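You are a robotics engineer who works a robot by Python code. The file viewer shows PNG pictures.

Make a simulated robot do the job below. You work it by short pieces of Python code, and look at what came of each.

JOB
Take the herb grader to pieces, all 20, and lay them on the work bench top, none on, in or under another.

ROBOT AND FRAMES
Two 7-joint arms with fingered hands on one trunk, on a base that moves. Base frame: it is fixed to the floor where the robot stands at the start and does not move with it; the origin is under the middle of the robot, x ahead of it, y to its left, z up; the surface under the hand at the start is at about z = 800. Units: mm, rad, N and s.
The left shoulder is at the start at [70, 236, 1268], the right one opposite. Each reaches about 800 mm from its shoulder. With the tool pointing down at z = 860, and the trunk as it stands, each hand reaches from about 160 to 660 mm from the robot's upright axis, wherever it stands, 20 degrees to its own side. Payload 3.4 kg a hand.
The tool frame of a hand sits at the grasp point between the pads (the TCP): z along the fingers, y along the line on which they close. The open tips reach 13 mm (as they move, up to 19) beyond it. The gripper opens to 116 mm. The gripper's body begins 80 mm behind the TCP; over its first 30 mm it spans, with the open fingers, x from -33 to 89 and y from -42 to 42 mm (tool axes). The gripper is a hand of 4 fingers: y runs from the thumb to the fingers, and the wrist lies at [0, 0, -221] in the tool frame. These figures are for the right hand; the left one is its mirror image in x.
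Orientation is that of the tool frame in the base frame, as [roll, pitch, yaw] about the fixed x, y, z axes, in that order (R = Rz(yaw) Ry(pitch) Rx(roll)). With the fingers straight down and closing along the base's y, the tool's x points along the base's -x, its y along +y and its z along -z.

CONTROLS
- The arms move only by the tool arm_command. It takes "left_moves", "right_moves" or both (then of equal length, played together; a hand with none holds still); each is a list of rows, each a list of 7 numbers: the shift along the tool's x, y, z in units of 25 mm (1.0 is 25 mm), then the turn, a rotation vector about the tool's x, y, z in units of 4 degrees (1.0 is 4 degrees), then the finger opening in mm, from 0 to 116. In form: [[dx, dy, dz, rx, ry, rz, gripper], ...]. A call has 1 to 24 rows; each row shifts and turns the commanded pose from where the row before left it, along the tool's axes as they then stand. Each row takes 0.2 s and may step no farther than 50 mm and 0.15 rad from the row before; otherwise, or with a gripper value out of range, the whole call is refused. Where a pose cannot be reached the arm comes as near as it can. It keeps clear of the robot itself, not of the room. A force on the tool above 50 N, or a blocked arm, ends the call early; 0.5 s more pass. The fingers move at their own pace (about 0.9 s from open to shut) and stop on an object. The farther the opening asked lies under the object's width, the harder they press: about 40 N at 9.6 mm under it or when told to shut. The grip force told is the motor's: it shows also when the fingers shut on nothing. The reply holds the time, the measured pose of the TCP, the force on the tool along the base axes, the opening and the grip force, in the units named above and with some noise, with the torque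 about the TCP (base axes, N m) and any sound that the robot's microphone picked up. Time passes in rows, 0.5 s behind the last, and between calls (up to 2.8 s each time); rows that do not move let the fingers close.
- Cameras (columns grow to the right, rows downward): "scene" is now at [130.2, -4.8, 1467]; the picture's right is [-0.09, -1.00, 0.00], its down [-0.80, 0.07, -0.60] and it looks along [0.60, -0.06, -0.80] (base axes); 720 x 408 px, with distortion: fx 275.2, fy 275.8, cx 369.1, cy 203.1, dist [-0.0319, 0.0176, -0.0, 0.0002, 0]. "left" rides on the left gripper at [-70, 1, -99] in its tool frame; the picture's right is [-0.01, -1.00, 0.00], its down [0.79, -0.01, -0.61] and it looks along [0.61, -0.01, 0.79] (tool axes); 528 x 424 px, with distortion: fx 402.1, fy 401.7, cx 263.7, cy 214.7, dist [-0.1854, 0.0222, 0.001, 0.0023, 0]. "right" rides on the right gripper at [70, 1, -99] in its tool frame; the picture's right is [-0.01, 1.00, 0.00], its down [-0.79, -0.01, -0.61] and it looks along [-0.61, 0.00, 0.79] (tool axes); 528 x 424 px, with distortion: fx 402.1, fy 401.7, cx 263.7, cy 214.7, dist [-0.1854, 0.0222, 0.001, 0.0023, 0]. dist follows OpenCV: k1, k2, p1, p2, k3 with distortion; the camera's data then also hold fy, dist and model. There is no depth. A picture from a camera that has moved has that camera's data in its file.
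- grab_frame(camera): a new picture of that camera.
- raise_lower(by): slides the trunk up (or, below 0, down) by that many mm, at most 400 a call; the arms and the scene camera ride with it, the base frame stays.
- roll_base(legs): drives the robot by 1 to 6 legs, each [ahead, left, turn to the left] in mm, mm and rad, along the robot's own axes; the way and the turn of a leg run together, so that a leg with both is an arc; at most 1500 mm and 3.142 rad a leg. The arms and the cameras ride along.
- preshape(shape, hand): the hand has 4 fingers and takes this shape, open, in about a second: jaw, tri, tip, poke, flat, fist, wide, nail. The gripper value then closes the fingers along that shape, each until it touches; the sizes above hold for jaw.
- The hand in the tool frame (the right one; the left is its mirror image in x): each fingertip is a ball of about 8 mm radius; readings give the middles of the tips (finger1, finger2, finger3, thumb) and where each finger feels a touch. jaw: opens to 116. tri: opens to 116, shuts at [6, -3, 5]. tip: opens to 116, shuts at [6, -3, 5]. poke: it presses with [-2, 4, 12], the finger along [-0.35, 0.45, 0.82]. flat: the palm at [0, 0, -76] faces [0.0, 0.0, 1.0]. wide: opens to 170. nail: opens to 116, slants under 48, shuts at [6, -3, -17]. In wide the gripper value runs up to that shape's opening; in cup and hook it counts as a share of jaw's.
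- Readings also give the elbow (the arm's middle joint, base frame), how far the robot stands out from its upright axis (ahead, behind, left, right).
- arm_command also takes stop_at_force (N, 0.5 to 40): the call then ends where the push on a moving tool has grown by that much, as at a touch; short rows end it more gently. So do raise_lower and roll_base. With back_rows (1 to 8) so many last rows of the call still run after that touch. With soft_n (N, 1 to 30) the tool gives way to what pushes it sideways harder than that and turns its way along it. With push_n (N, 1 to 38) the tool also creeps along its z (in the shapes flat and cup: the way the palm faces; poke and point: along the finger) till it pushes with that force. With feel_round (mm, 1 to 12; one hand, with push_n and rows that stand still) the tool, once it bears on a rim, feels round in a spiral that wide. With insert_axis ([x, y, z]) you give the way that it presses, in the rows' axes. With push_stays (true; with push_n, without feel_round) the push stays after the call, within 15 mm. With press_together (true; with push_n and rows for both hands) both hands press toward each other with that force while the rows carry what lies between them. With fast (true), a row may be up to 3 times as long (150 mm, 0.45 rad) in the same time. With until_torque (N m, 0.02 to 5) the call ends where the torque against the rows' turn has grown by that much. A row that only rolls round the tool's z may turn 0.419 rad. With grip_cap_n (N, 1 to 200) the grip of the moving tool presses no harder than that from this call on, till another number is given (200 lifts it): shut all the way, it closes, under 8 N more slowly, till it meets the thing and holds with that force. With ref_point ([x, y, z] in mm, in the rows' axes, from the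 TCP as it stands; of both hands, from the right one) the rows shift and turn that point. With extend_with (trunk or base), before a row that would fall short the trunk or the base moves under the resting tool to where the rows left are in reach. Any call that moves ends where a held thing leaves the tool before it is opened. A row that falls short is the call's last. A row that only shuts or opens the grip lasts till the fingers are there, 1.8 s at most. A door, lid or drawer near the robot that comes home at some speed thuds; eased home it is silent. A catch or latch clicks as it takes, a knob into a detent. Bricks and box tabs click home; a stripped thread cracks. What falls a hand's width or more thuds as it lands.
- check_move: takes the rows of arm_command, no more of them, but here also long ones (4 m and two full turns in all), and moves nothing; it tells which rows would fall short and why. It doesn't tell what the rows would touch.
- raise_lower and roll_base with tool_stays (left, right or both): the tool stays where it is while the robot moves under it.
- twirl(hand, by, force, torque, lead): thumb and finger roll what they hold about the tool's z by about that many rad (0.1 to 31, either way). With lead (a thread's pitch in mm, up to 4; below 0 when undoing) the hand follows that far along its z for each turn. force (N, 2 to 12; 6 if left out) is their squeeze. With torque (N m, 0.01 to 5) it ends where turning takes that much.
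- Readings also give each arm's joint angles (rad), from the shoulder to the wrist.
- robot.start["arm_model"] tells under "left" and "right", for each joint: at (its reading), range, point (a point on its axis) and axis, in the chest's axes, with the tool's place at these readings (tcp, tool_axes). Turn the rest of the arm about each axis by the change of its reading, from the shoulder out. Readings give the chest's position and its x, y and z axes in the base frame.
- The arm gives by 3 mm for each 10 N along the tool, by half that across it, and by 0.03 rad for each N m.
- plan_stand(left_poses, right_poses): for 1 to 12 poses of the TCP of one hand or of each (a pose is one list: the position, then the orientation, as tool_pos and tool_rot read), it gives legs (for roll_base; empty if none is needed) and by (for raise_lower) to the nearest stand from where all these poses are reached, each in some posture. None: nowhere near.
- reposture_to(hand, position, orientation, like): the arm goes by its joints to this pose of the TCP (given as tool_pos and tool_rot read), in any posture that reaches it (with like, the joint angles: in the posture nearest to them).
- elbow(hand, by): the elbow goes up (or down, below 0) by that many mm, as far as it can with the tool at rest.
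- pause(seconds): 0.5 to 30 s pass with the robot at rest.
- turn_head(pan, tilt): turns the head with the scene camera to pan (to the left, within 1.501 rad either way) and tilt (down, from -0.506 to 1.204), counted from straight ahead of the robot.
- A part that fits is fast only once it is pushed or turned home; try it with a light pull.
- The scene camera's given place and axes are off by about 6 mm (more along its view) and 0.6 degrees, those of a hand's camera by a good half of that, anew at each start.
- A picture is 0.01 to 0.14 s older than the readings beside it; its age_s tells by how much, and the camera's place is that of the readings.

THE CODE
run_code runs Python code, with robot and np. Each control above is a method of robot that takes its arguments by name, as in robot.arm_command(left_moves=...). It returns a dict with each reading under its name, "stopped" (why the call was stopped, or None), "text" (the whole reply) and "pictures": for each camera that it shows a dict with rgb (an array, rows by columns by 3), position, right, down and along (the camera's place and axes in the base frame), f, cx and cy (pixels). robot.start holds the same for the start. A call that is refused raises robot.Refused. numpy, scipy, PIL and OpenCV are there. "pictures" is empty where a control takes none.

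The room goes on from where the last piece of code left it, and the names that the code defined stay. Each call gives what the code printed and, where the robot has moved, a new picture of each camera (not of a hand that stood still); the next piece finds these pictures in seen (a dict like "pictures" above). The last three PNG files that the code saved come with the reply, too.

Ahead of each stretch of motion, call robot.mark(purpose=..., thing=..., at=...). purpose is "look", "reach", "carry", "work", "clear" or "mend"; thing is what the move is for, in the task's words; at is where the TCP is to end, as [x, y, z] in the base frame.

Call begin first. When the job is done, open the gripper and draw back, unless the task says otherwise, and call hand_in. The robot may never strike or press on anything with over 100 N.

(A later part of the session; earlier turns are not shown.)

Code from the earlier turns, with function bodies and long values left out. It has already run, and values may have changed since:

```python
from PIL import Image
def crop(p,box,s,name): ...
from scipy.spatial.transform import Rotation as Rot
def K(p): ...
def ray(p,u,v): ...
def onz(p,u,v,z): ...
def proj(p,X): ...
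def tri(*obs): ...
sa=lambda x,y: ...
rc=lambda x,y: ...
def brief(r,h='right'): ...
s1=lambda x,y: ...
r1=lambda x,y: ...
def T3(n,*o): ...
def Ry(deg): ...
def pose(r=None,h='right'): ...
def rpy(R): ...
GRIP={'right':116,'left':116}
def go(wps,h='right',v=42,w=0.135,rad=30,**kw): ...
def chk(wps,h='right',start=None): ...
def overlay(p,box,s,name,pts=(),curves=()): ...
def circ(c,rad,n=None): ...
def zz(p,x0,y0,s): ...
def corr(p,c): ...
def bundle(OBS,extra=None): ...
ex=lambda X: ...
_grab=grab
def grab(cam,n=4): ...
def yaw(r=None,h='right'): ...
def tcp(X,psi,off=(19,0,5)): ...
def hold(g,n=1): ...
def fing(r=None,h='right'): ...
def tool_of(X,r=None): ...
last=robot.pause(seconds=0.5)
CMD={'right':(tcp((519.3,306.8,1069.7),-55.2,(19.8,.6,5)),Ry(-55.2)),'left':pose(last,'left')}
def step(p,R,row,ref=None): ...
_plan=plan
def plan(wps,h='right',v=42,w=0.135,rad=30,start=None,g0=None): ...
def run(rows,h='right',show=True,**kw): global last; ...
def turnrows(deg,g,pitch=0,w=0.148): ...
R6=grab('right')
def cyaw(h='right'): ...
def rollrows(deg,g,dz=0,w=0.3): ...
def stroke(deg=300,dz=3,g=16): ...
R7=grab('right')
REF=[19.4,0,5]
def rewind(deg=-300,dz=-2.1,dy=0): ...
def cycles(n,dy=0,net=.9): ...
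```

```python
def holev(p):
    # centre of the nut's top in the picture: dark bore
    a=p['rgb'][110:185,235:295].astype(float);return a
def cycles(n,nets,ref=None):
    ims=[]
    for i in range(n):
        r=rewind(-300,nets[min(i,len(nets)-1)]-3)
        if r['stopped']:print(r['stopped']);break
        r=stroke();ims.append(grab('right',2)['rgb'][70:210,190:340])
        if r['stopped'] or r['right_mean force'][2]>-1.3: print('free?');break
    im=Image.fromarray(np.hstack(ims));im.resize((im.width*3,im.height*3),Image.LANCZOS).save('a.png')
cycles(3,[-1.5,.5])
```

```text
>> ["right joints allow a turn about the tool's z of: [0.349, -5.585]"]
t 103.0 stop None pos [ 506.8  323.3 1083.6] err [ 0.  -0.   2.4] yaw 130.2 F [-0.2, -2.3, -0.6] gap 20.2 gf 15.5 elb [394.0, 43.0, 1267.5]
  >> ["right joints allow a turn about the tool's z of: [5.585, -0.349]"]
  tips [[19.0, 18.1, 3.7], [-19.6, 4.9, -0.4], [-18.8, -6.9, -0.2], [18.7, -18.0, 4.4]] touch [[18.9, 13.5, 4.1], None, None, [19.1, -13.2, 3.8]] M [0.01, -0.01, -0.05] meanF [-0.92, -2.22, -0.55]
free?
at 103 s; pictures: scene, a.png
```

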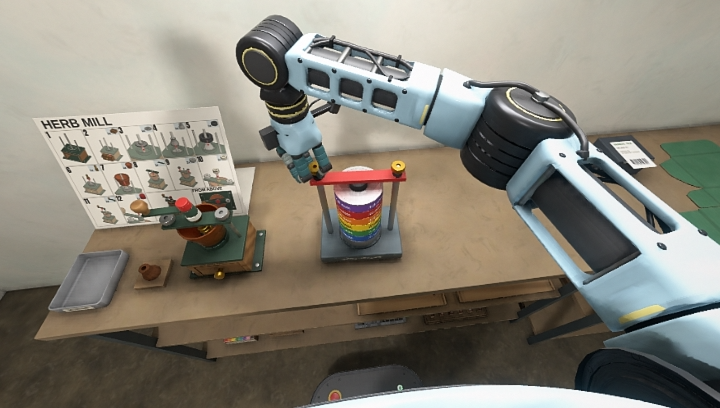

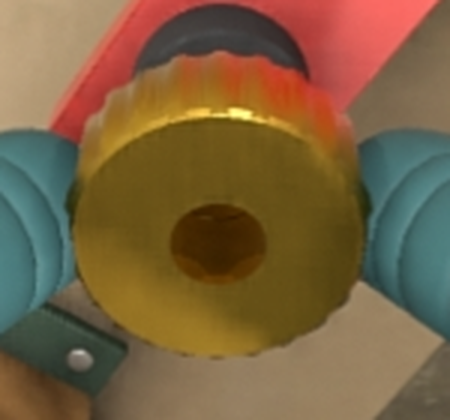

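```python
def B(u,w,z): return np.array([375+.13*u+.9915*w,-.9915*u+.13*w,z])
def Pp(X,psi,g=None): return (tcp(X,psi),psi,g)
def up(dz,h='right'): return CMD[h][0]+[0,0,dz]
def touchdown(dz,f=3,g=None,h='right'):
    R=CMD[h][1];n=int(np.ceil(dz/4));d=R.T@np.array([0,0,-dz/n])/25
    r=run([[*map(float,d),0,0,0,GRIP[h] if g is None else g] for _ in range(n)],h,stop_at_force=f);return r
robot.mark(purpose='carry',thing='left nut',at=tcp(B(-110,48,807),97).tolist())
r=go([(up(14),None,16)],v=7);fing()
R8=grab('right');crop(R8,(130,20,400,250),4,'a.png')
```

```text
t 104.2 stop None pos [ 507.   325.2 1097.1] err [0.2 1.9 1.5] yaw 129.9 F [0.2, -0.2, -0.3] gap 20.5 gf 16.4 elb [391.5, 41.2, 1272.5]
  >> ["right joints allow a turn about the tool's z of: [5.585, -0.349]"]
  tips [[19.0, 18.1, 3.7], [-19.6, 4.9, -0.4], [-18.8, -6.9, -0.2], [18.7, -18.0, 4.4]] touch [[19.2, 13.4, 4.2], None, None, [18.0, -12.7, 3.9]] M [0.0, 0.01, -0.04] meanF None
at 104 s; pictures: scene, right, a.png
```

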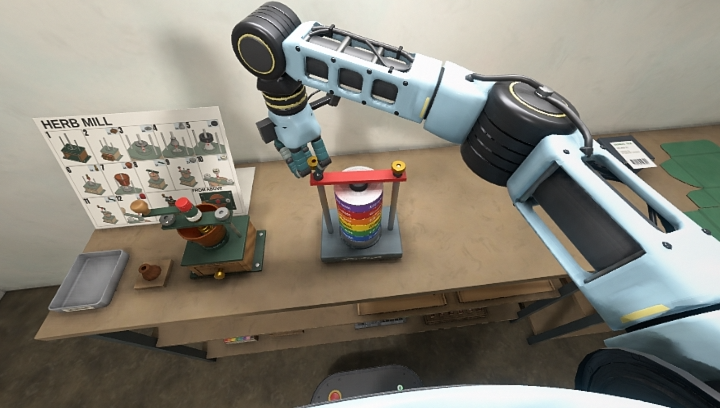

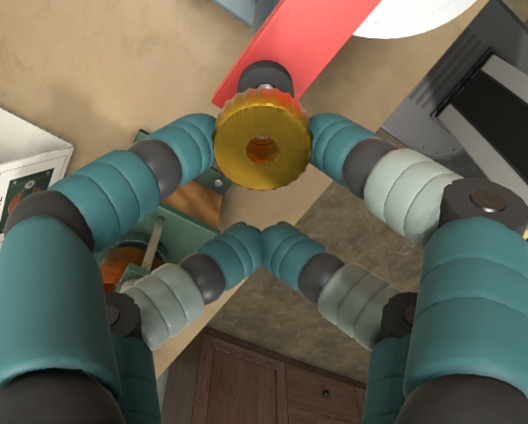

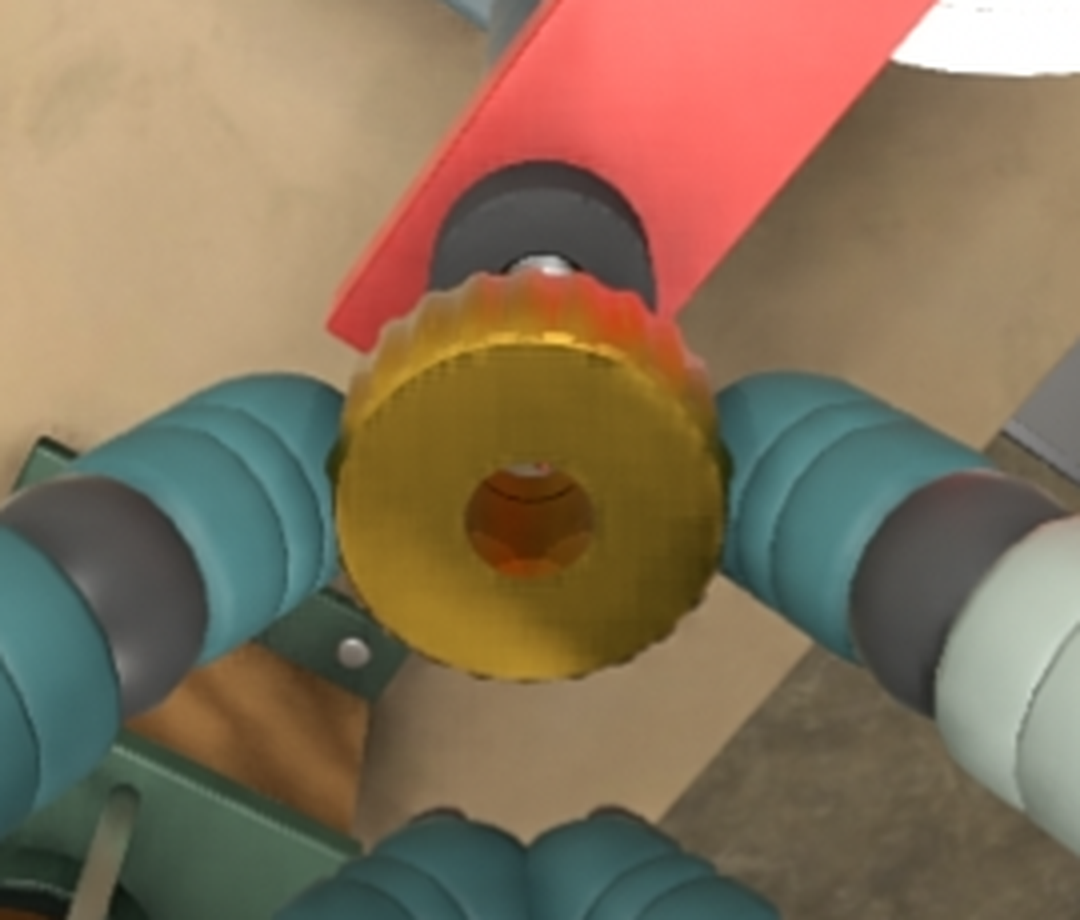

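```python
r=go([(up(14),None,16),Pp(B(-150,50,1090),105),Pp(B(-115,48,960),97),Pp(B(-115,48,828),97)],rad=50)
R9=grab('right');S9=grab('scene')
crop(S9,(330,200,460,320),8,'a.png')
if not r['stopped']:
    r=touchdown(32,2.5);fing()
R10=grab('right');crop(R10,(130,20,400,250),4,'b.png')
```

```text
t 107.9 stop None pos [405.8 140.1 834.9] err [0.5 1.  1.9] yaw 97.0 F [-0.4, 0.1, 0.1] gap 20.2 gf 16.3 elb [348.9, -149.1, 1147.1]
  >> ["right joints allow a turn about the tool's z of: [5.76, -1.396]"]
  CMD reset; diff [ 1.3  2.  12.4]
t 109.9 stop stopped in row 8 (right hand): the force on the tool changed by as much as was asked; the commanded pose now lies on the row's line, as far along as the tool got pos [406.7 141.3 813.7] err [ 1.3  2.  12.4] yaw 97.0 F [0.2, -0.2, -1.0] gap 20.7 gf 15.9 elb [348.7, -141.4, 1134.0]
  >> ["right joints allow a turn about the tool's z of: [5.76, -1.396]", "stopped in row 8 (right hand): the force on the tool changed by as much as was asked; the commanded pose now lies on the row's line, as far along as the tool got"]
  tips [[19.0, 18.1, 3.7], [-19.6, 4.9, -0.4], [-18.8, -6.9, -0.2], [18.7, -18.0, 4.4]] touch [[19.6, 12.6, 4.3], None, None, [18.5, -12.8, 3.7]] M [0.0, -0.01, -0.01] meanF None
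at 110 s; pictures: scene, right, a.png, b.png
```

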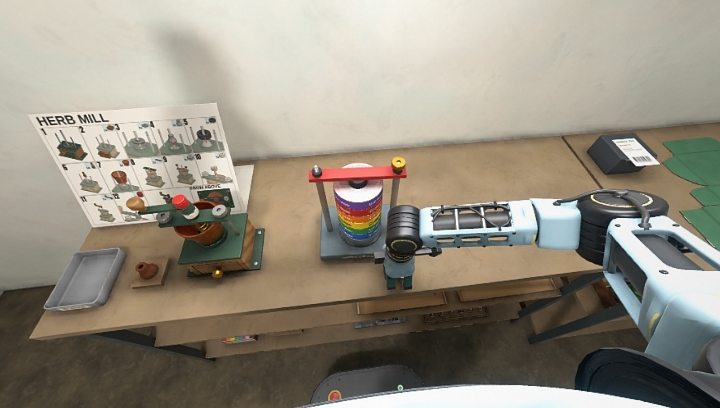

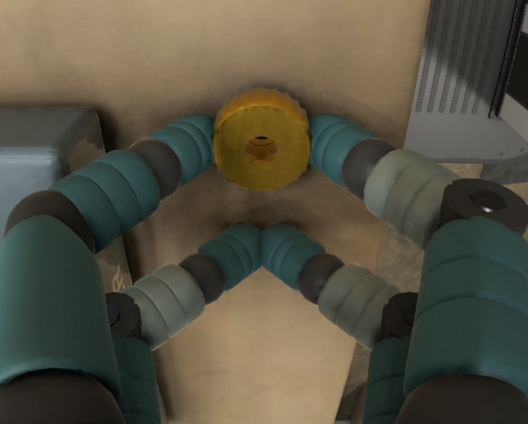

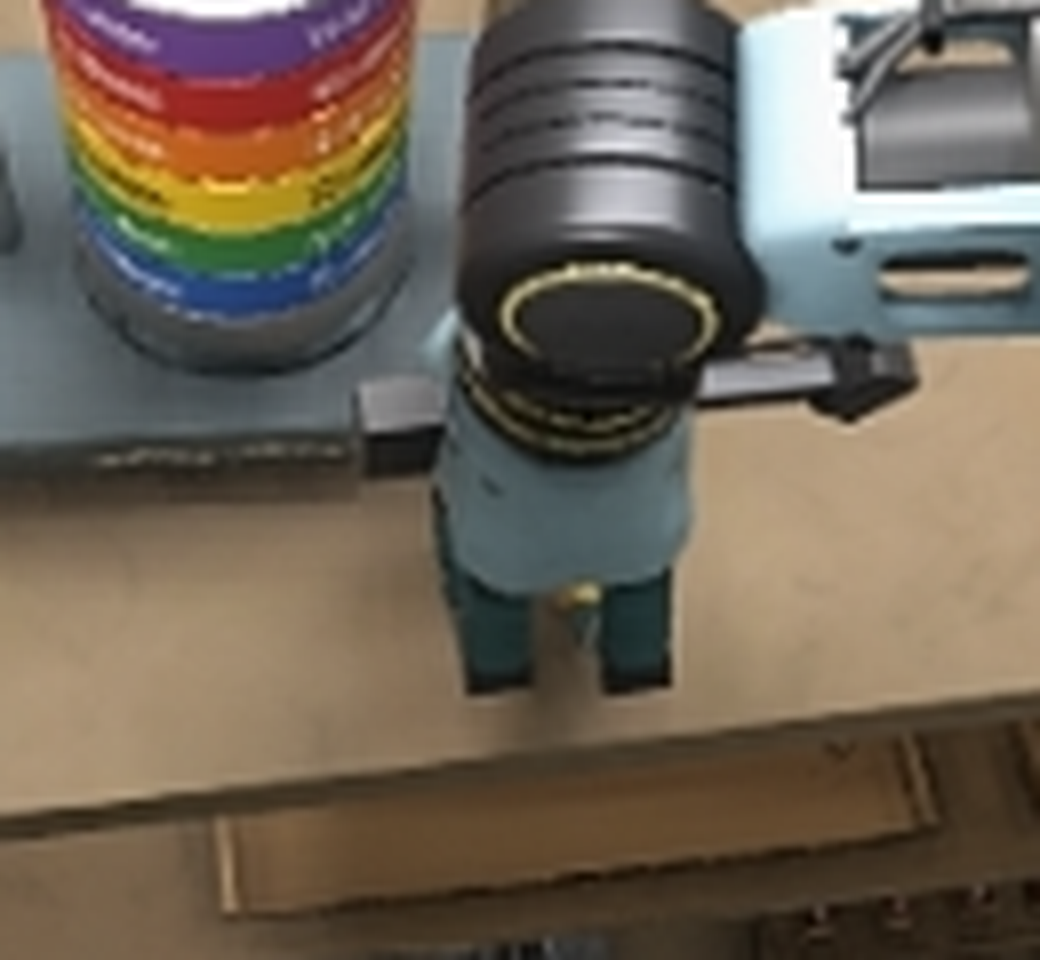

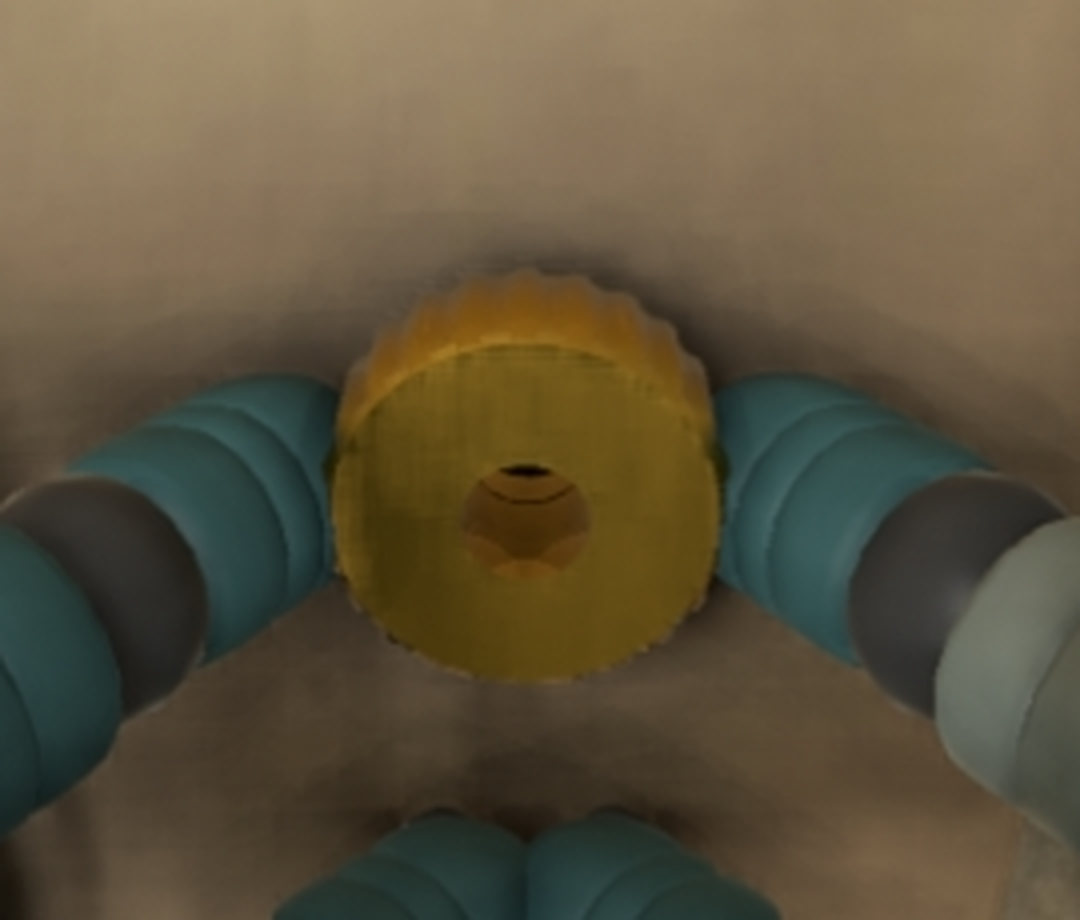

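```python
robot.mark(purpose='clear',thing='left nut',at=up(60).tolist())
r=run(hold(42,2),show=False)
NL=np.array([519.3,306.8]);NR=np.array([528.8,146.3])
robot.mark(purpose='reach',thing='left spacer',at=tcp((*NL,1060.5),15).tolist())
r=go([(up(70),None,42),Pp(B(-180,40,1090),60,40),Pp((490,295,1110),25,38),Pp((*NL,1095),15,36)],rad=50)
R11=grab('right');S11=grab('scene')
overlay(R11,(160,20,370,220),5,'a.png',[],[circ((*NL,1064),9.5),circ((*NL,1051.3),9.5),circ((*NL,1074.5),3)])
crop(S11,(290,130,450,320),6,'b.png')
```

```text
>> ["right joints allow a turn about the tool's z of: [5.76, -1.396]"]
t 115.1 stop None pos [ 536.4  310.5 1099.6] err [-1.3 -1.2 -0.4] yaw 15.2 F [0.0, 0.4, -0.1] gap 35.9 gf 0.0 elb [391.7, 45.0, 1275.1]
  >> ["right joints allow a turn about the tool's z of: [3.665, -2.269]"]
at 115 s; pictures: scene, right, a.png, b.png
```

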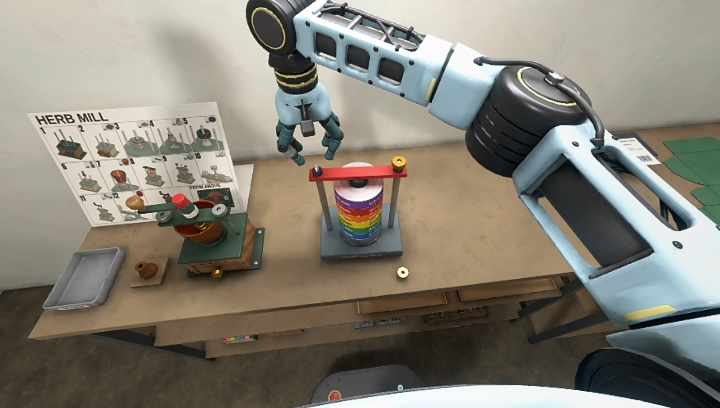

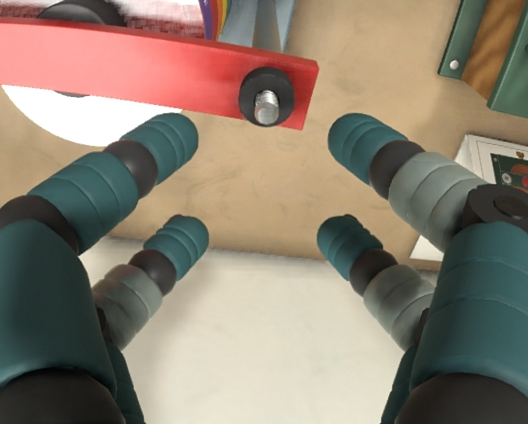

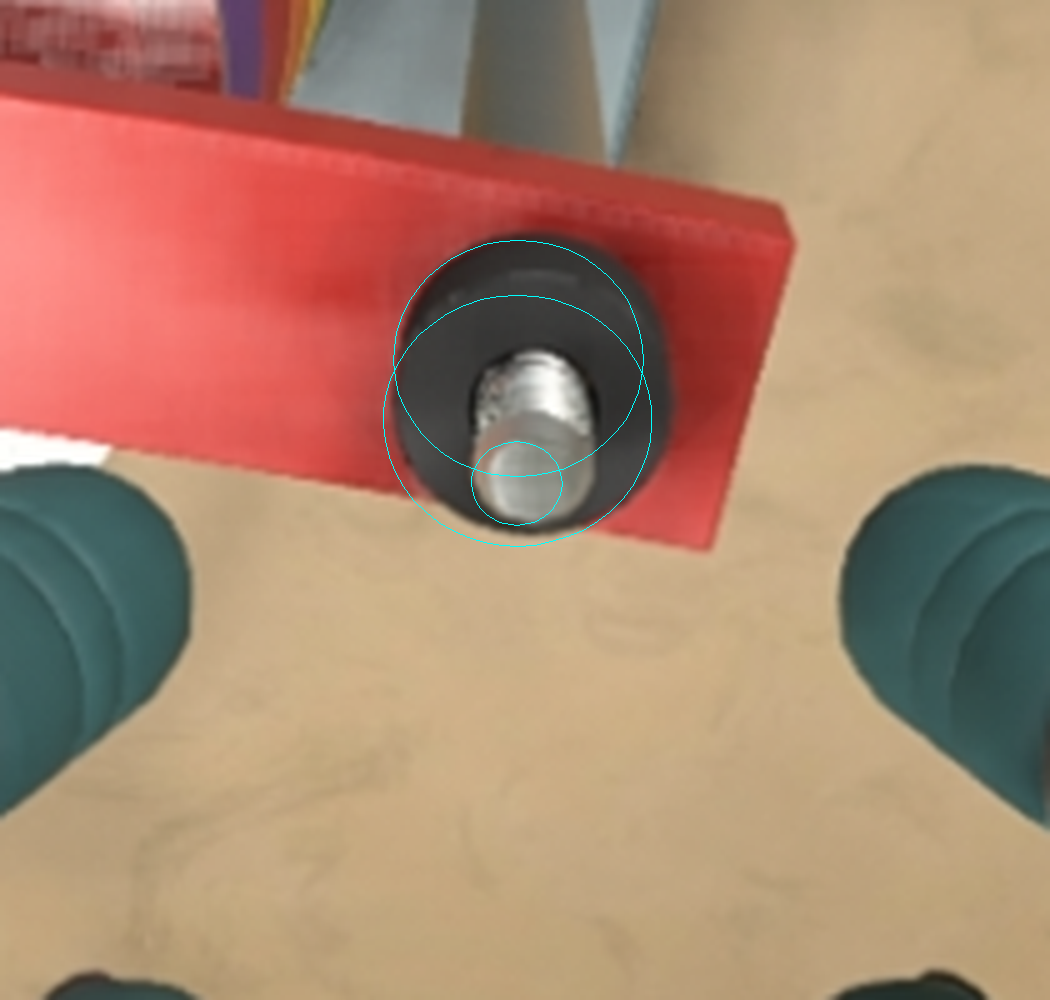

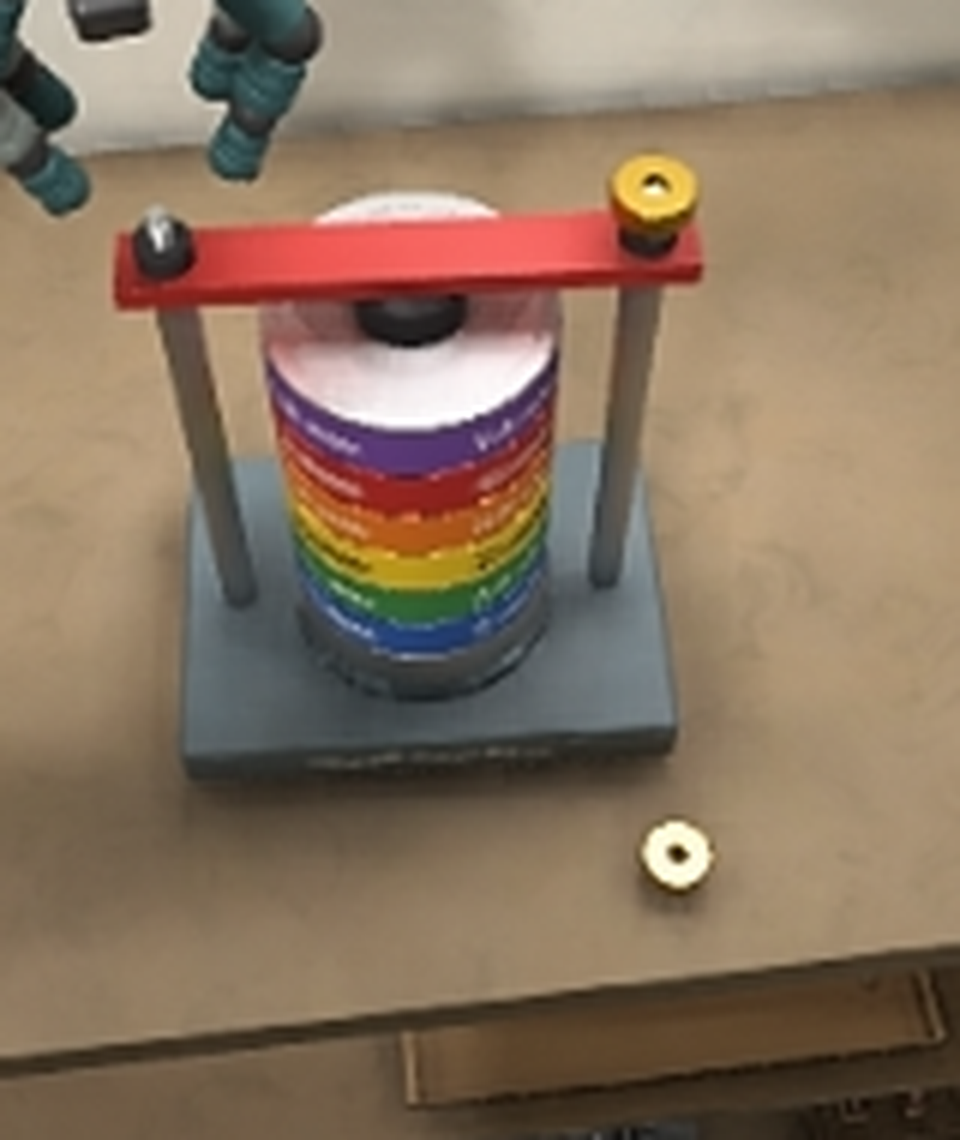

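```python
acc=[]
for i in range(3):
    g=robot.grab_frame(camera='right');c=g['pictures']['right'];p,R=pose(g if 'right_tool_pos' in g else last)
    acc.append(np.r_[R.T@(c['position']-p),R.T@c['right'],R.T@c['down'],R.T@c['along']]);print(g.get('right_tool_pos'),np.round(acc[-1],3).tolist())
c=robot.start['pictures']['right'];p,R=pose(robot.start);print(np.round(np.r_[R.T@(c['position']-p),R.T@c['right'],R.T@c['down'],R.T@c['along']],3).tolist())
```

```text
None [70.484, 1.494, -100.14, -0.011, 1.0, 0.0, -0.794, -0.008, -0.608, -0.608, -0.007, 0.794]
None [70.484, 1.494, -100.14, -0.011, 1.0, 0.0, -0.794, -0.008, -0.608, -0.608, -0.007, 0.794]
None [70.484, 1.494, -100.14, -0.011, 1.0, 0.0, -0.794, -0.008, -0.608, -0.608, -0.007, 0.794]
[70.998, -0.316, -97.329, -0.01, 1.0, 0.001, -0.794, -0.007, -0.608, -0.608, -0.007, 0.794]
at 115 s; pictures: none, as the robot has not moved
```

```python
TCr=np.array([-0.011,1,0.]);TCd=np.array([-0.794,-0.008,-0.608]);TCa=np.array([-0.608,-0.007,0.794]);TCp=np.array([70,1,-99.])-.7*TCd
def hand(n=3):
    q=_grab('right',n);p,R=CMD['right'];q['position']=p+R@TCp;q['right']=R@TCr;q['down']=R@TCd;q['along']=R@TCa;return q
def toolc(X):
    p,R=CMD['right'];return R.T@(np.array(X)-p)
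H=hand();f=zz(H,160,20,5)
print(onz(*f(534,478),1074),onz(*f(534,404),1061.3),onz(*f(795,243),1051.3),np.linalg.norm(onz(*f(396,404),1061)-onz(*f(674,404),1061)))
```

```text
[ 520.9  308.3 1074. ] [ 520.7  308.3 1061.3] [ 507.2  324.7 1051.3] 19.93477638845195
at 115 s; pictures: none, as the robot has not moved
```

```python
NL=np.array([520.7,308.3])
r=go([Pp((*NL,1064),15,32)],v=16)
r=touchdown(7,2);print(CMD['right'][0])
r=run(hold(10,4),grip_cap_n=9);fing()
crop(hand(),(160,60,370,260),5,'a.png')
```

```text
t 117.1 stop None pos [ 537.5  312.2 1067. ] err [-1.6 -1.  -2. ] yaw 15.2 F [-0.3, 0.7, -0.6] gap 33.2 gf 0.0 elb [394.1, 40.7, 1263.2]
  >> ["right joints allow a turn about the tool's z of: [3.665, -2.269]"]
  CMD reset; diff [-1.1 -0.5  5. ]
t 118.1 stop stopped in row 2 (right hand): the force on the tool changed by as much as was asked; the commanded pose now lies on the row's line, as far along as the tool got pos [ 537.7  312.6 1066.7] err [-1.1 -0.5  5. ] yaw 15.2 F [0.2, -0.2, 0.8] gap 33.4 gf 0.0 elb [391.8, 42.0, 1260.5]
  >> ["right joints allow a turn about the tool's z of: [3.665, -2.269]", "stopped in row 2 (right hand): the force on the tool changed by as much as was asked; the commanded pose now lies on the row's line, as far along as the tool got"]
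[ 537.7  312.6 1066.7]
t 119.4 stop None pos [ 537.7  312.5 1066.7] err [ 0.  -0.1  0. ] yaw 15.2 F [-0.6, 0.1, 0.8] gap 18.1 gf 8.4 elb [394.3, 40.6, 1261.8]
  >> ["right joints allow a turn about the tool's z of: [3.665, -2.269]"]
  tips [[18.7, 13.7, 4.0], [-19.4, 6.9, 0.2], [-18.7, -7.4, 0.1], [18.7, -15.9, 3.9]] touch [[18.6, 8.8, 3.3], None, None, [18.4, -9.6, 3.7]] M [0.05, -0.01, -0.02] meanF [0.07, -0.1, 0.21]
at 119 s; pictures: scene, right, a.png
```

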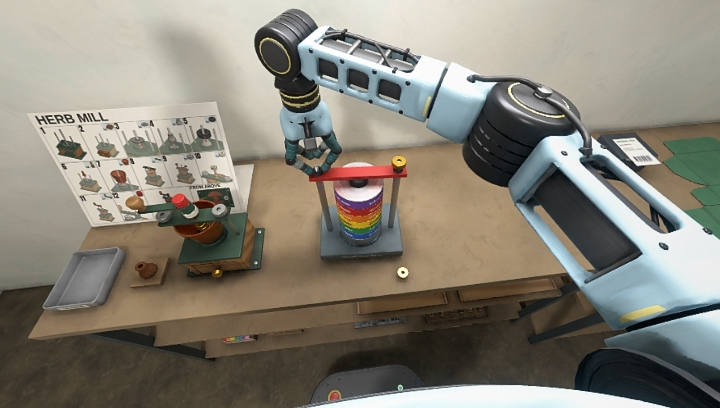

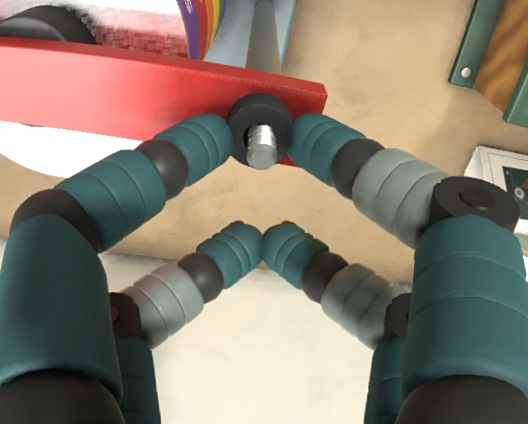

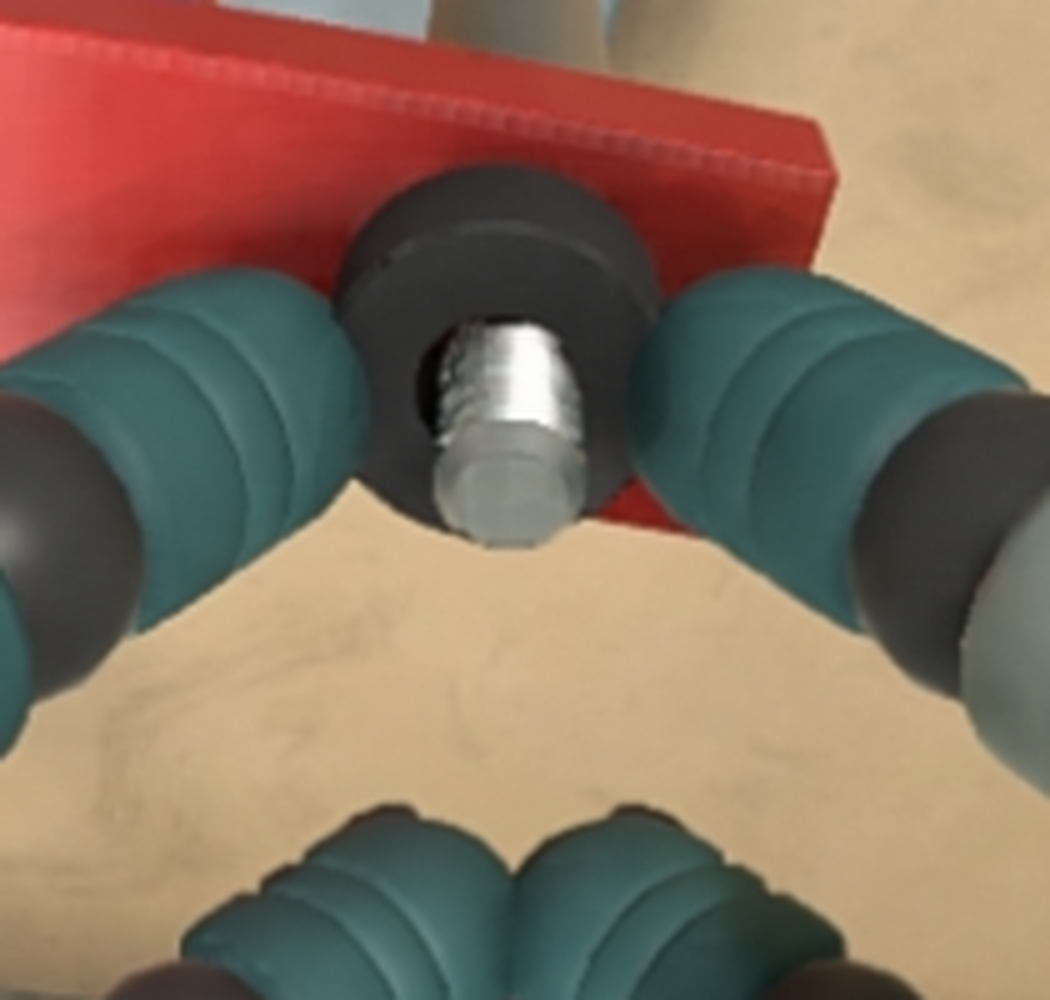

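```python
robot.mark(purpose='carry',thing='left spacer',at=tcp(B(-305,50,808),-83).tolist())
r=go([(up(24),None,10)],v=7);fing()
crop(hand(),(160,30,370,230),5,'a.png')
```

```text
t 120.8 stop None pos [ 538.8  312.8 1092.1] err [1.1 0.2 1.4] yaw 15.2 F [0.1, 0.4, -0.4] gap 17.5 gf 9.2 elb [393.6, 45.8, 1272.2]
  >> ["right joints allow a turn about the tool's z of: [3.665, -2.269]"]
  tips [[18.7, 13.7, 4.0], [-19.4, 6.9, 0.2], [-18.7, -7.4, 0.1], [18.7, -15.9, 3.9]] touch [[18.3, 9.6, 4.0], None, None, [19.0, -9.9, 4.1]] M [0.0, -0.04, -0.02] meanF None
at 121 s; pictures: scene, right, a.png
```

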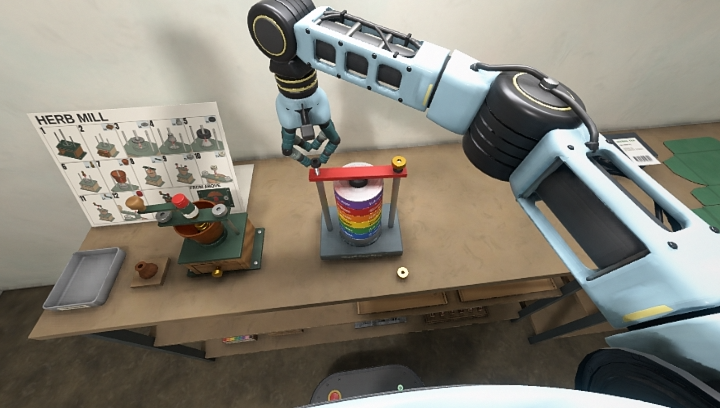

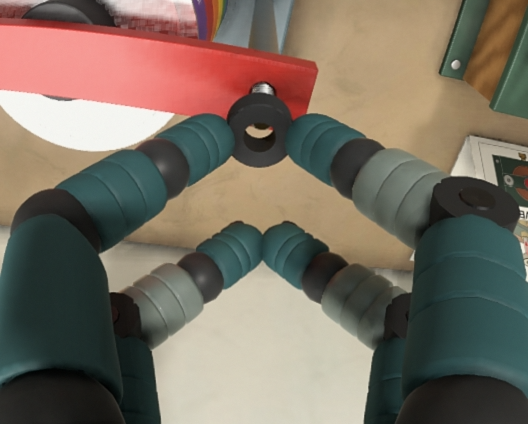

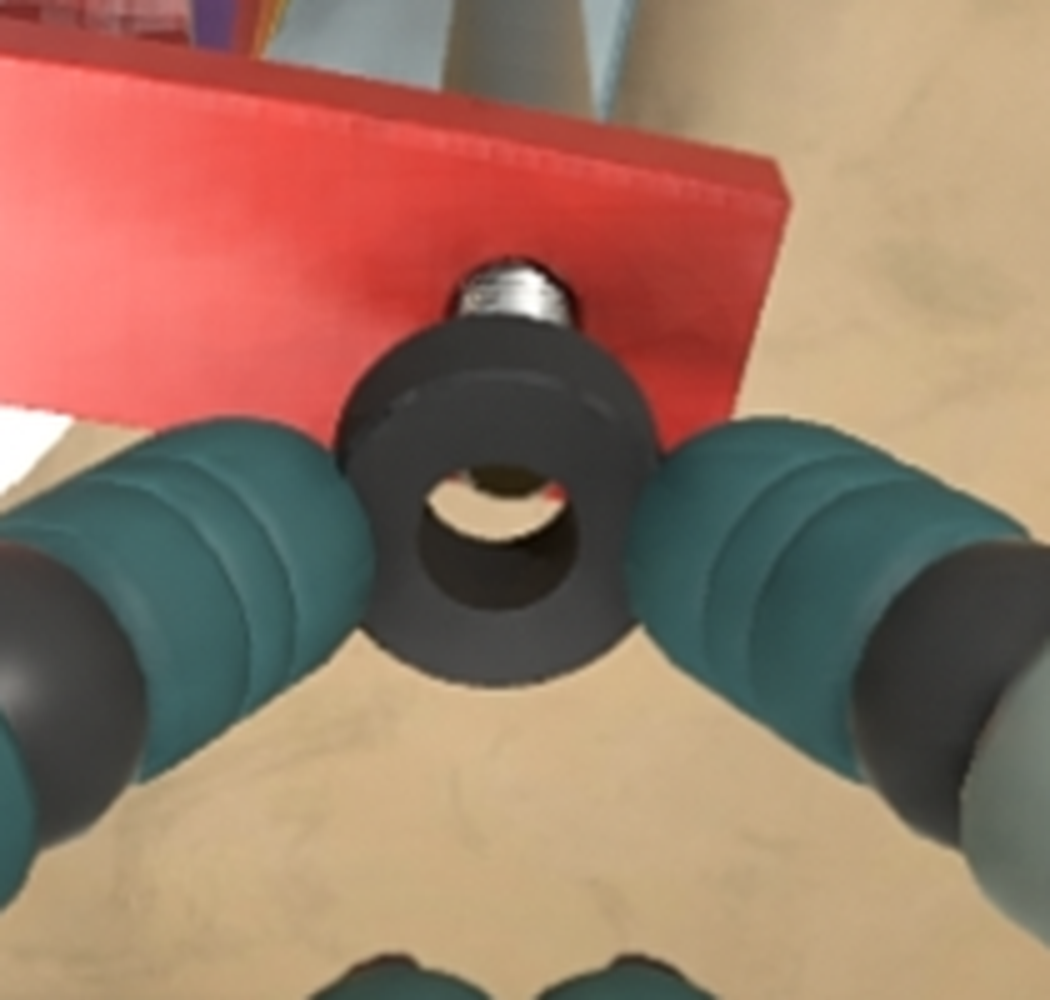

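```python
r=go([(up(14),None,10),Pp(B(-305,48,1095),-50),Pp(B(-305,48,960),-83),Pp(B(-305,48,816),-83)],rad=50)
if not r['stopped']:
    r=touchdown(16,2);fing()
    if r['stopped']:
        robot.mark(purpose='clear',thing='left spacer',at=up(60).tolist())
        r=run(hold(34,2),show=False)
        NR=np.array([529.5,147.])
        robot.mark(purpose='reach',thing='right nut',at=tcp((*NR,1071),-170).tolist())
        r=go([(up(70),None,40),Pp(B(-260,45,1060),-83,42),Pp((490,160,1125),-150,42),Pp((*NR,1105),-170,42)],rad=50)
        H=hand();overlay(H,(160,20,370,220),5,'a.png',[],[circ((*NR,1076.8),14),circ((*NR,1051.3),10),circ((*NR,1074.5),3)])
```

```text
t 125.5 stop None pos [385.  290.5 821.2] err [-0.3  0.7  0.2] yaw -83.0 F [-0.2, 0.7, -0.7] gap 17.4 gf 8.3 elb [369.3, -3.8, 1131.4]
  >> ["right joints allow a turn about the tool's z of: [1.92, -4.538]"]
  CMD reset; diff [0.3 0.5 8.1]
t 126.8 stop stopped in row 4 (right hand): the force on the tool changed by as much as was asked; the commanded pose now lies on the row's line, as far along as the tool got pos [385.5 290.4 813.1] err [0.3 0.5 8.1] yaw -83.0 F [-0.2, 0.9, 1.2] gap 17.7 gf 9.1 elb [367.7, 0.2, 1127.5]
  >> ["right joints allow a turn about the tool's z of: [1.92, -4.538]", "stopped in row 4 (right hand): the force on the tool changed by as much as was asked; the commanded pose now lies on the row's line, as far along as the tool got"]
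  tips [[18.6, 13.8, 3.0], [-19.4, 6.9, 0.2], [-18.7, -7.4, 0.1], [19.1, -15.7, 3.8]] touch [[18.6, 8.0, 3.6], None, None, [19.0, -10.0, 4.5]] M [0.04, 0.03, 0.03] meanF None
  >> ["right joints allow a turn about the tool's z of: [1.92, -4.538]"]
t 132.5 stop None pos [ 509.8  141.8 1111. ] err [-1.  -1.9  1. ] yaw -170.3 F [0.0, -0.4, 0.1] gap 41.9 gf 0.0 elb [386.2, -133.9, 1277.7]
  >> ["right joints allow a turn about the tool's z of: [0.349, -5.585]"]
at 133 s; pictures: scene, right, a.png
```

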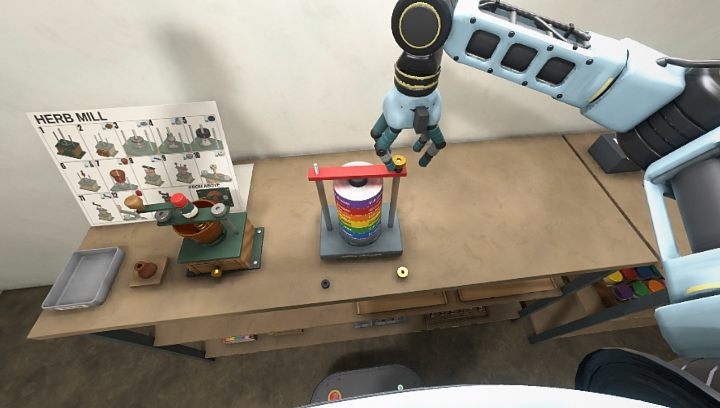

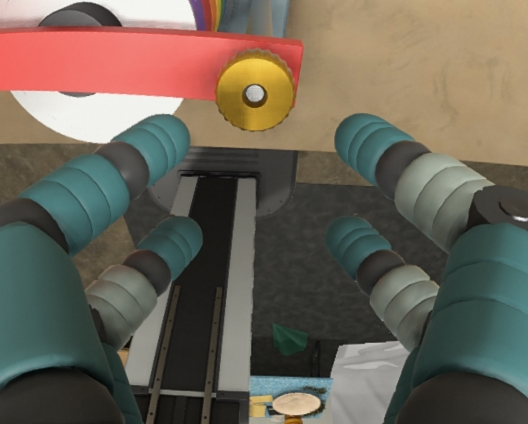

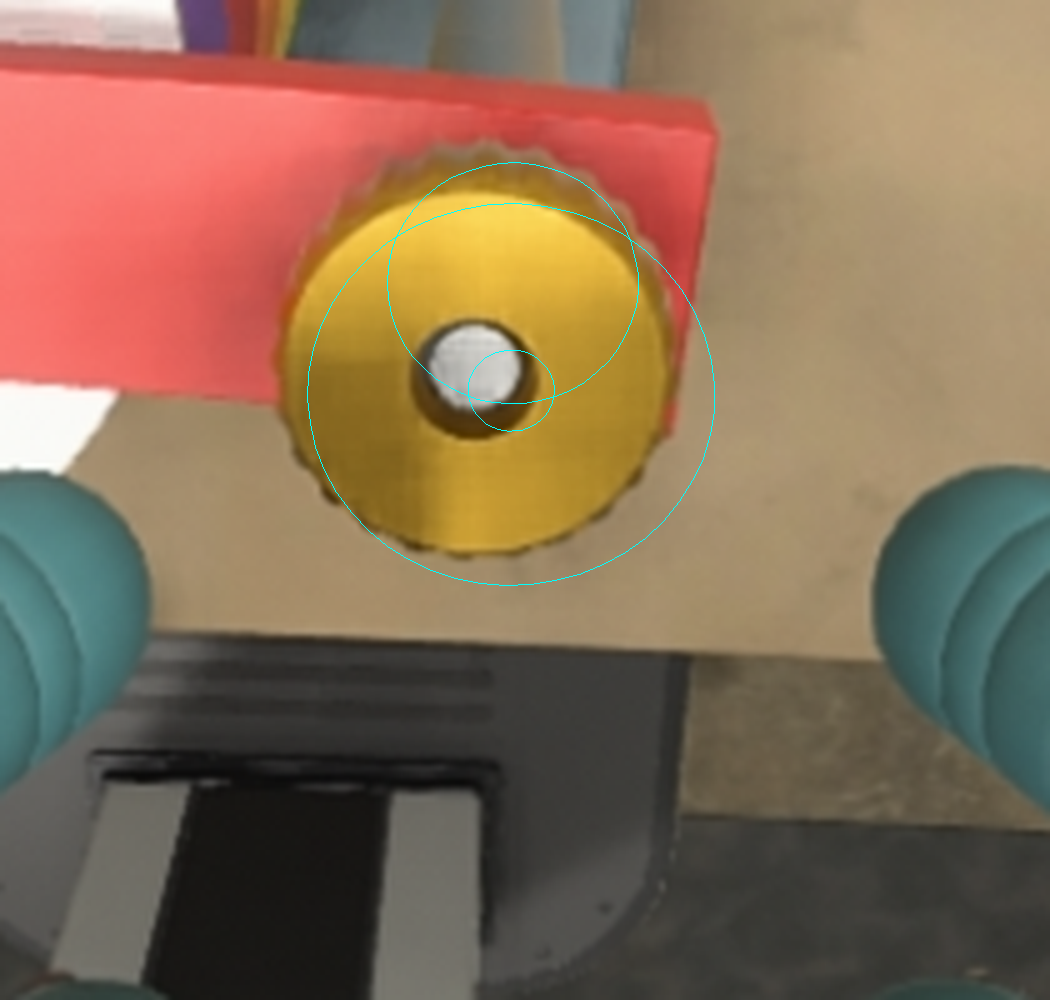

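```python
f=zz(H,160,20,5);X=onz(*f(475,378),1076);print(X,np.linalg.norm(onz(*f(276,370),1076)-onz(*f(678,378),1076)))
NR=X[:2].copy()
r=go([(tcp((*NR,1069.5),-170,REF),-170,40)],v=14)
H=hand();overlay(H,(160,60,370,260),5,'a.png',[],[circ((*NR,1076),14),circ((*NR,1074),3)])
```

```text
[ 530.6  149.8 1076. ] 27.64206538259185
t 133.9 stop None pos [ 510.3  145.9 1074.9] err [-1.2 -0.5  0.4] yaw -170.1 F [-0.4, 1.4, 0.8] gap 41.5 gf 0.1 elb [389.8, -134.2, 1268.2]
  >> ["right joints allow a turn about the tool's z of: [0.349, -5.585]"]
at 134 s; pictures: scene, right, a.png
```

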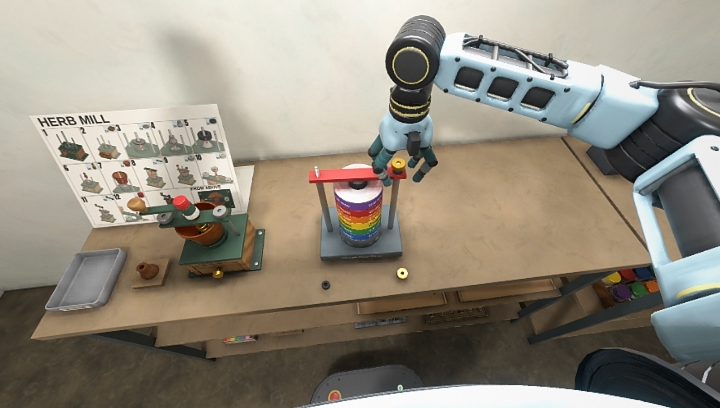

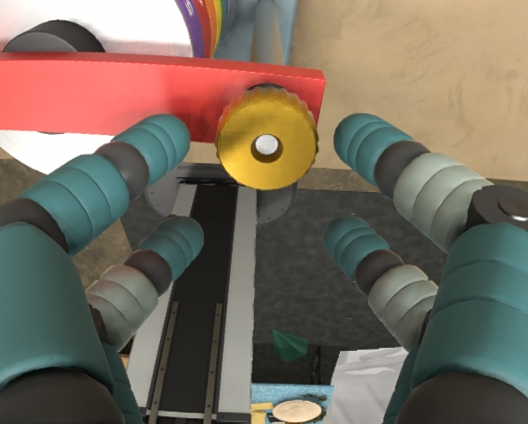

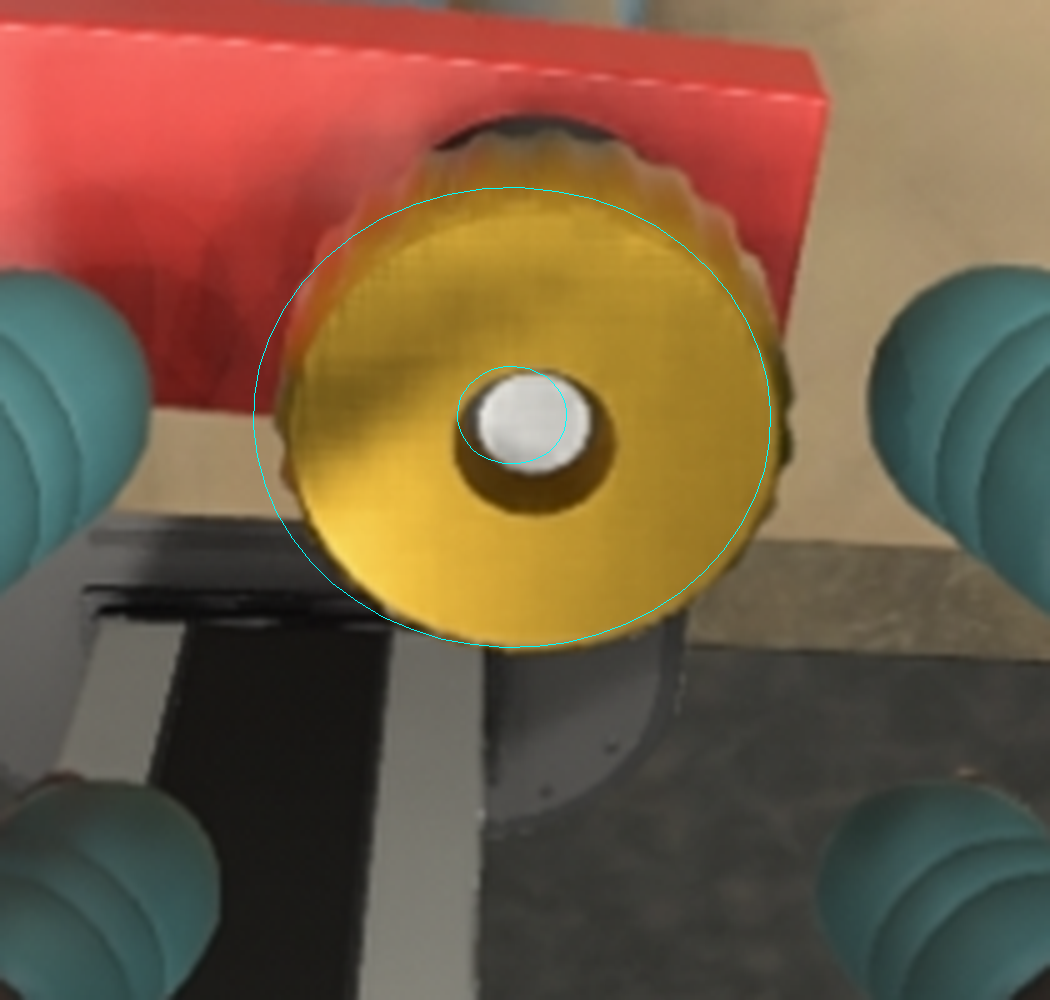

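```python
robot.mark(purpose='work',thing='right nut',at=tcp((*NR,1075),130).tolist())
rows=hold(16,2)+rollrows(300,16,3,w=.3)+hold(16,2);rows[0][1]=1.1/25
r=run(rows,ref_point=REF,fast=True,grip_cap_n=16);fing()
im0=hand(2)['rgb'][70:210,190:340]
if not r['stopped'] and r['right_mean force'][2]<-1.3: cycles(3,[.4])
Image.fromarray(im0).resize((450,420),Image.LANCZOS).save('b.png')
```

```text
t 139.1 stop None pos [ 518.   163.9 1076.5] err [-0.1  0.4 -1.1] yaw 129.8 F [1.2, 0.5, -1.7] gap 21.5 gf 16.0 elb [395.1, -116.4, 1264.6]
  >> ["right joints allow a turn about the tool's z of: [5.585, -0.349]"]
  tips [[18.8, 18.1, 3.5], [-19.2, 5.4, 0.8], [-19.0, -5.9, -0.1], [19.3, -18.4, 2.9]] touch [[19.2, 12.7, 4.2], None, None, [19.4, -12.8, 3.3]] M [0.05, 0.07, 0.0] meanF [0.11, 0.47, -1.25]
at 139 s; pictures: scene, right, b.png
```

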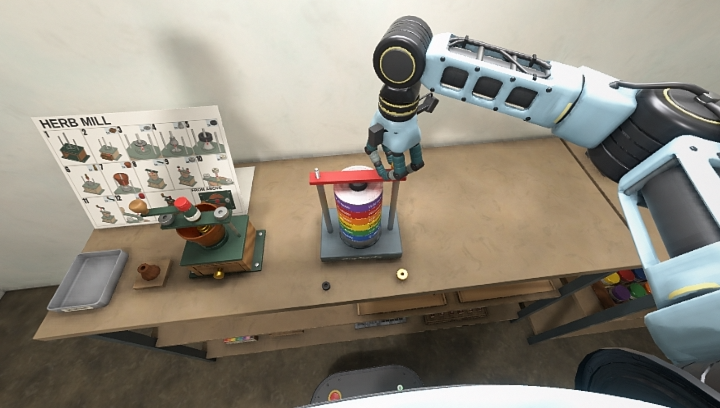

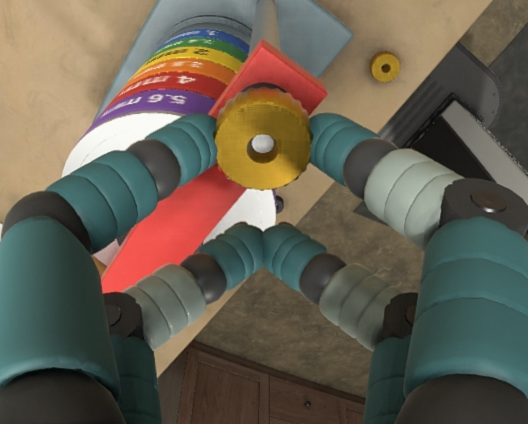

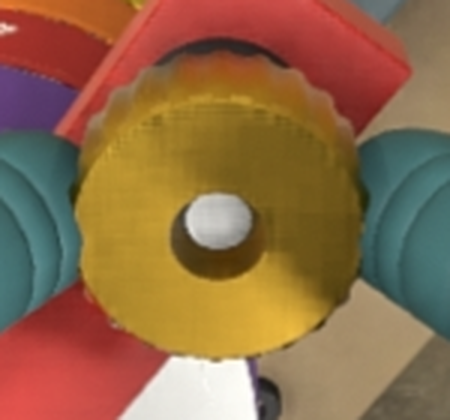

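```python
def cycles(n,nets,dz=3.6,prev=3):
    ims=[]
    for i in range(n):
        r=rewind(-300,nets[min(i,len(nets)-1)]-(prev if i==0 else dz))
        if r['stopped']:print(r['stopped']);break
        r=stroke(dz=dz);ims.append(hand(2)['rgb'][70:210,190:340])
        if r['stopped'] or r['right_mean force'][2]>-1.1: print('free?');break
    im=Image.fromarray(np.hstack(ims));im.resize((im.width*3,im.height*3),Image.LANCZOS).save('a.png')
cycles(3,[.7])
```

```text
>> ["right joints allow a turn about the tool's z of: [0.349, -5.585]"]
t 150.0 stop None pos [ 517.2  161.8 1079.3] err [-0.9 -1.7  0.6] yaw 129.8 F [0.1, 1.9, -5.9] gap 17.8 gf 8.2 elb [391.1, -115.8, 1258.6]
  >> ["right joints allow a turn about the tool's z of: [5.585, -0.349]"]
  tips [[18.5, 19.2, 5.1], [-19.0, 6.7, 1.4], [-18.9, -6.0, 1.6], [20.1, -18.7, 4.8]] touch [[19.1, 13.5, 5.7], None, None, [17.8, -12.7, 5.4]] M [0.07, 0.04, 0.01] meanF [0.15, 1.54, -6.52]
  >> ["right joints allow a turn about the tool's z of: [0.349, -5.585]"]
t 160.7 stop None pos [ 517.5  162.5 1079.1] err [-0.2 -0.6 -0.2] yaw 130.3 F [-0.7, 1.3, -4.9] gap 19.5 gf 13.1 elb [390.7, -118.0, 1263.7]
  >> ["right joints allow a turn about the tool's z of: [5.585, -0.349]"]
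  tips [[19.6, 18.7, 4.8], [-19.4, 6.8, 0.5], [-18.8, -5.9, -0.2], [17.9, -18.1, 3.5]] touch [[18.7, 13.1, 4.9], None, None, [17.8, -12.1, 4.1]] M [0.06, 0.07, 0.01] meanF [0.06, 1.28, -3.96]
  >> ["right joints allow a turn about the tool's z of: [0.349, -5.585]"]
t 171.3 stop None pos [ 517.5  162.5 1079. ] err [-0.  -0.4 -1.1] yaw 130.4 F [0.0, 1.3, -4.2] gap 19.5 gf 15.0 elb [393.7, -115.4, 1260.1]
  >> ["right joints allow a turn about the tool's z of: [5.585, -0.349]"]
  tips [[19.2, 18.4, 3.7], [-18.9, 6.3, 0.9], [-18.5, -6.7, -0.3], [18.0, -17.3, 4.1]] touch [[18.7, 12.8, 5.2], None, None, [18.1, -12.9, 3.8]] M [0.05, 0.04, 0.0] meanF [-0.51, 1.49, -4.26]
at 171 s; pictures: scene, a.png
```

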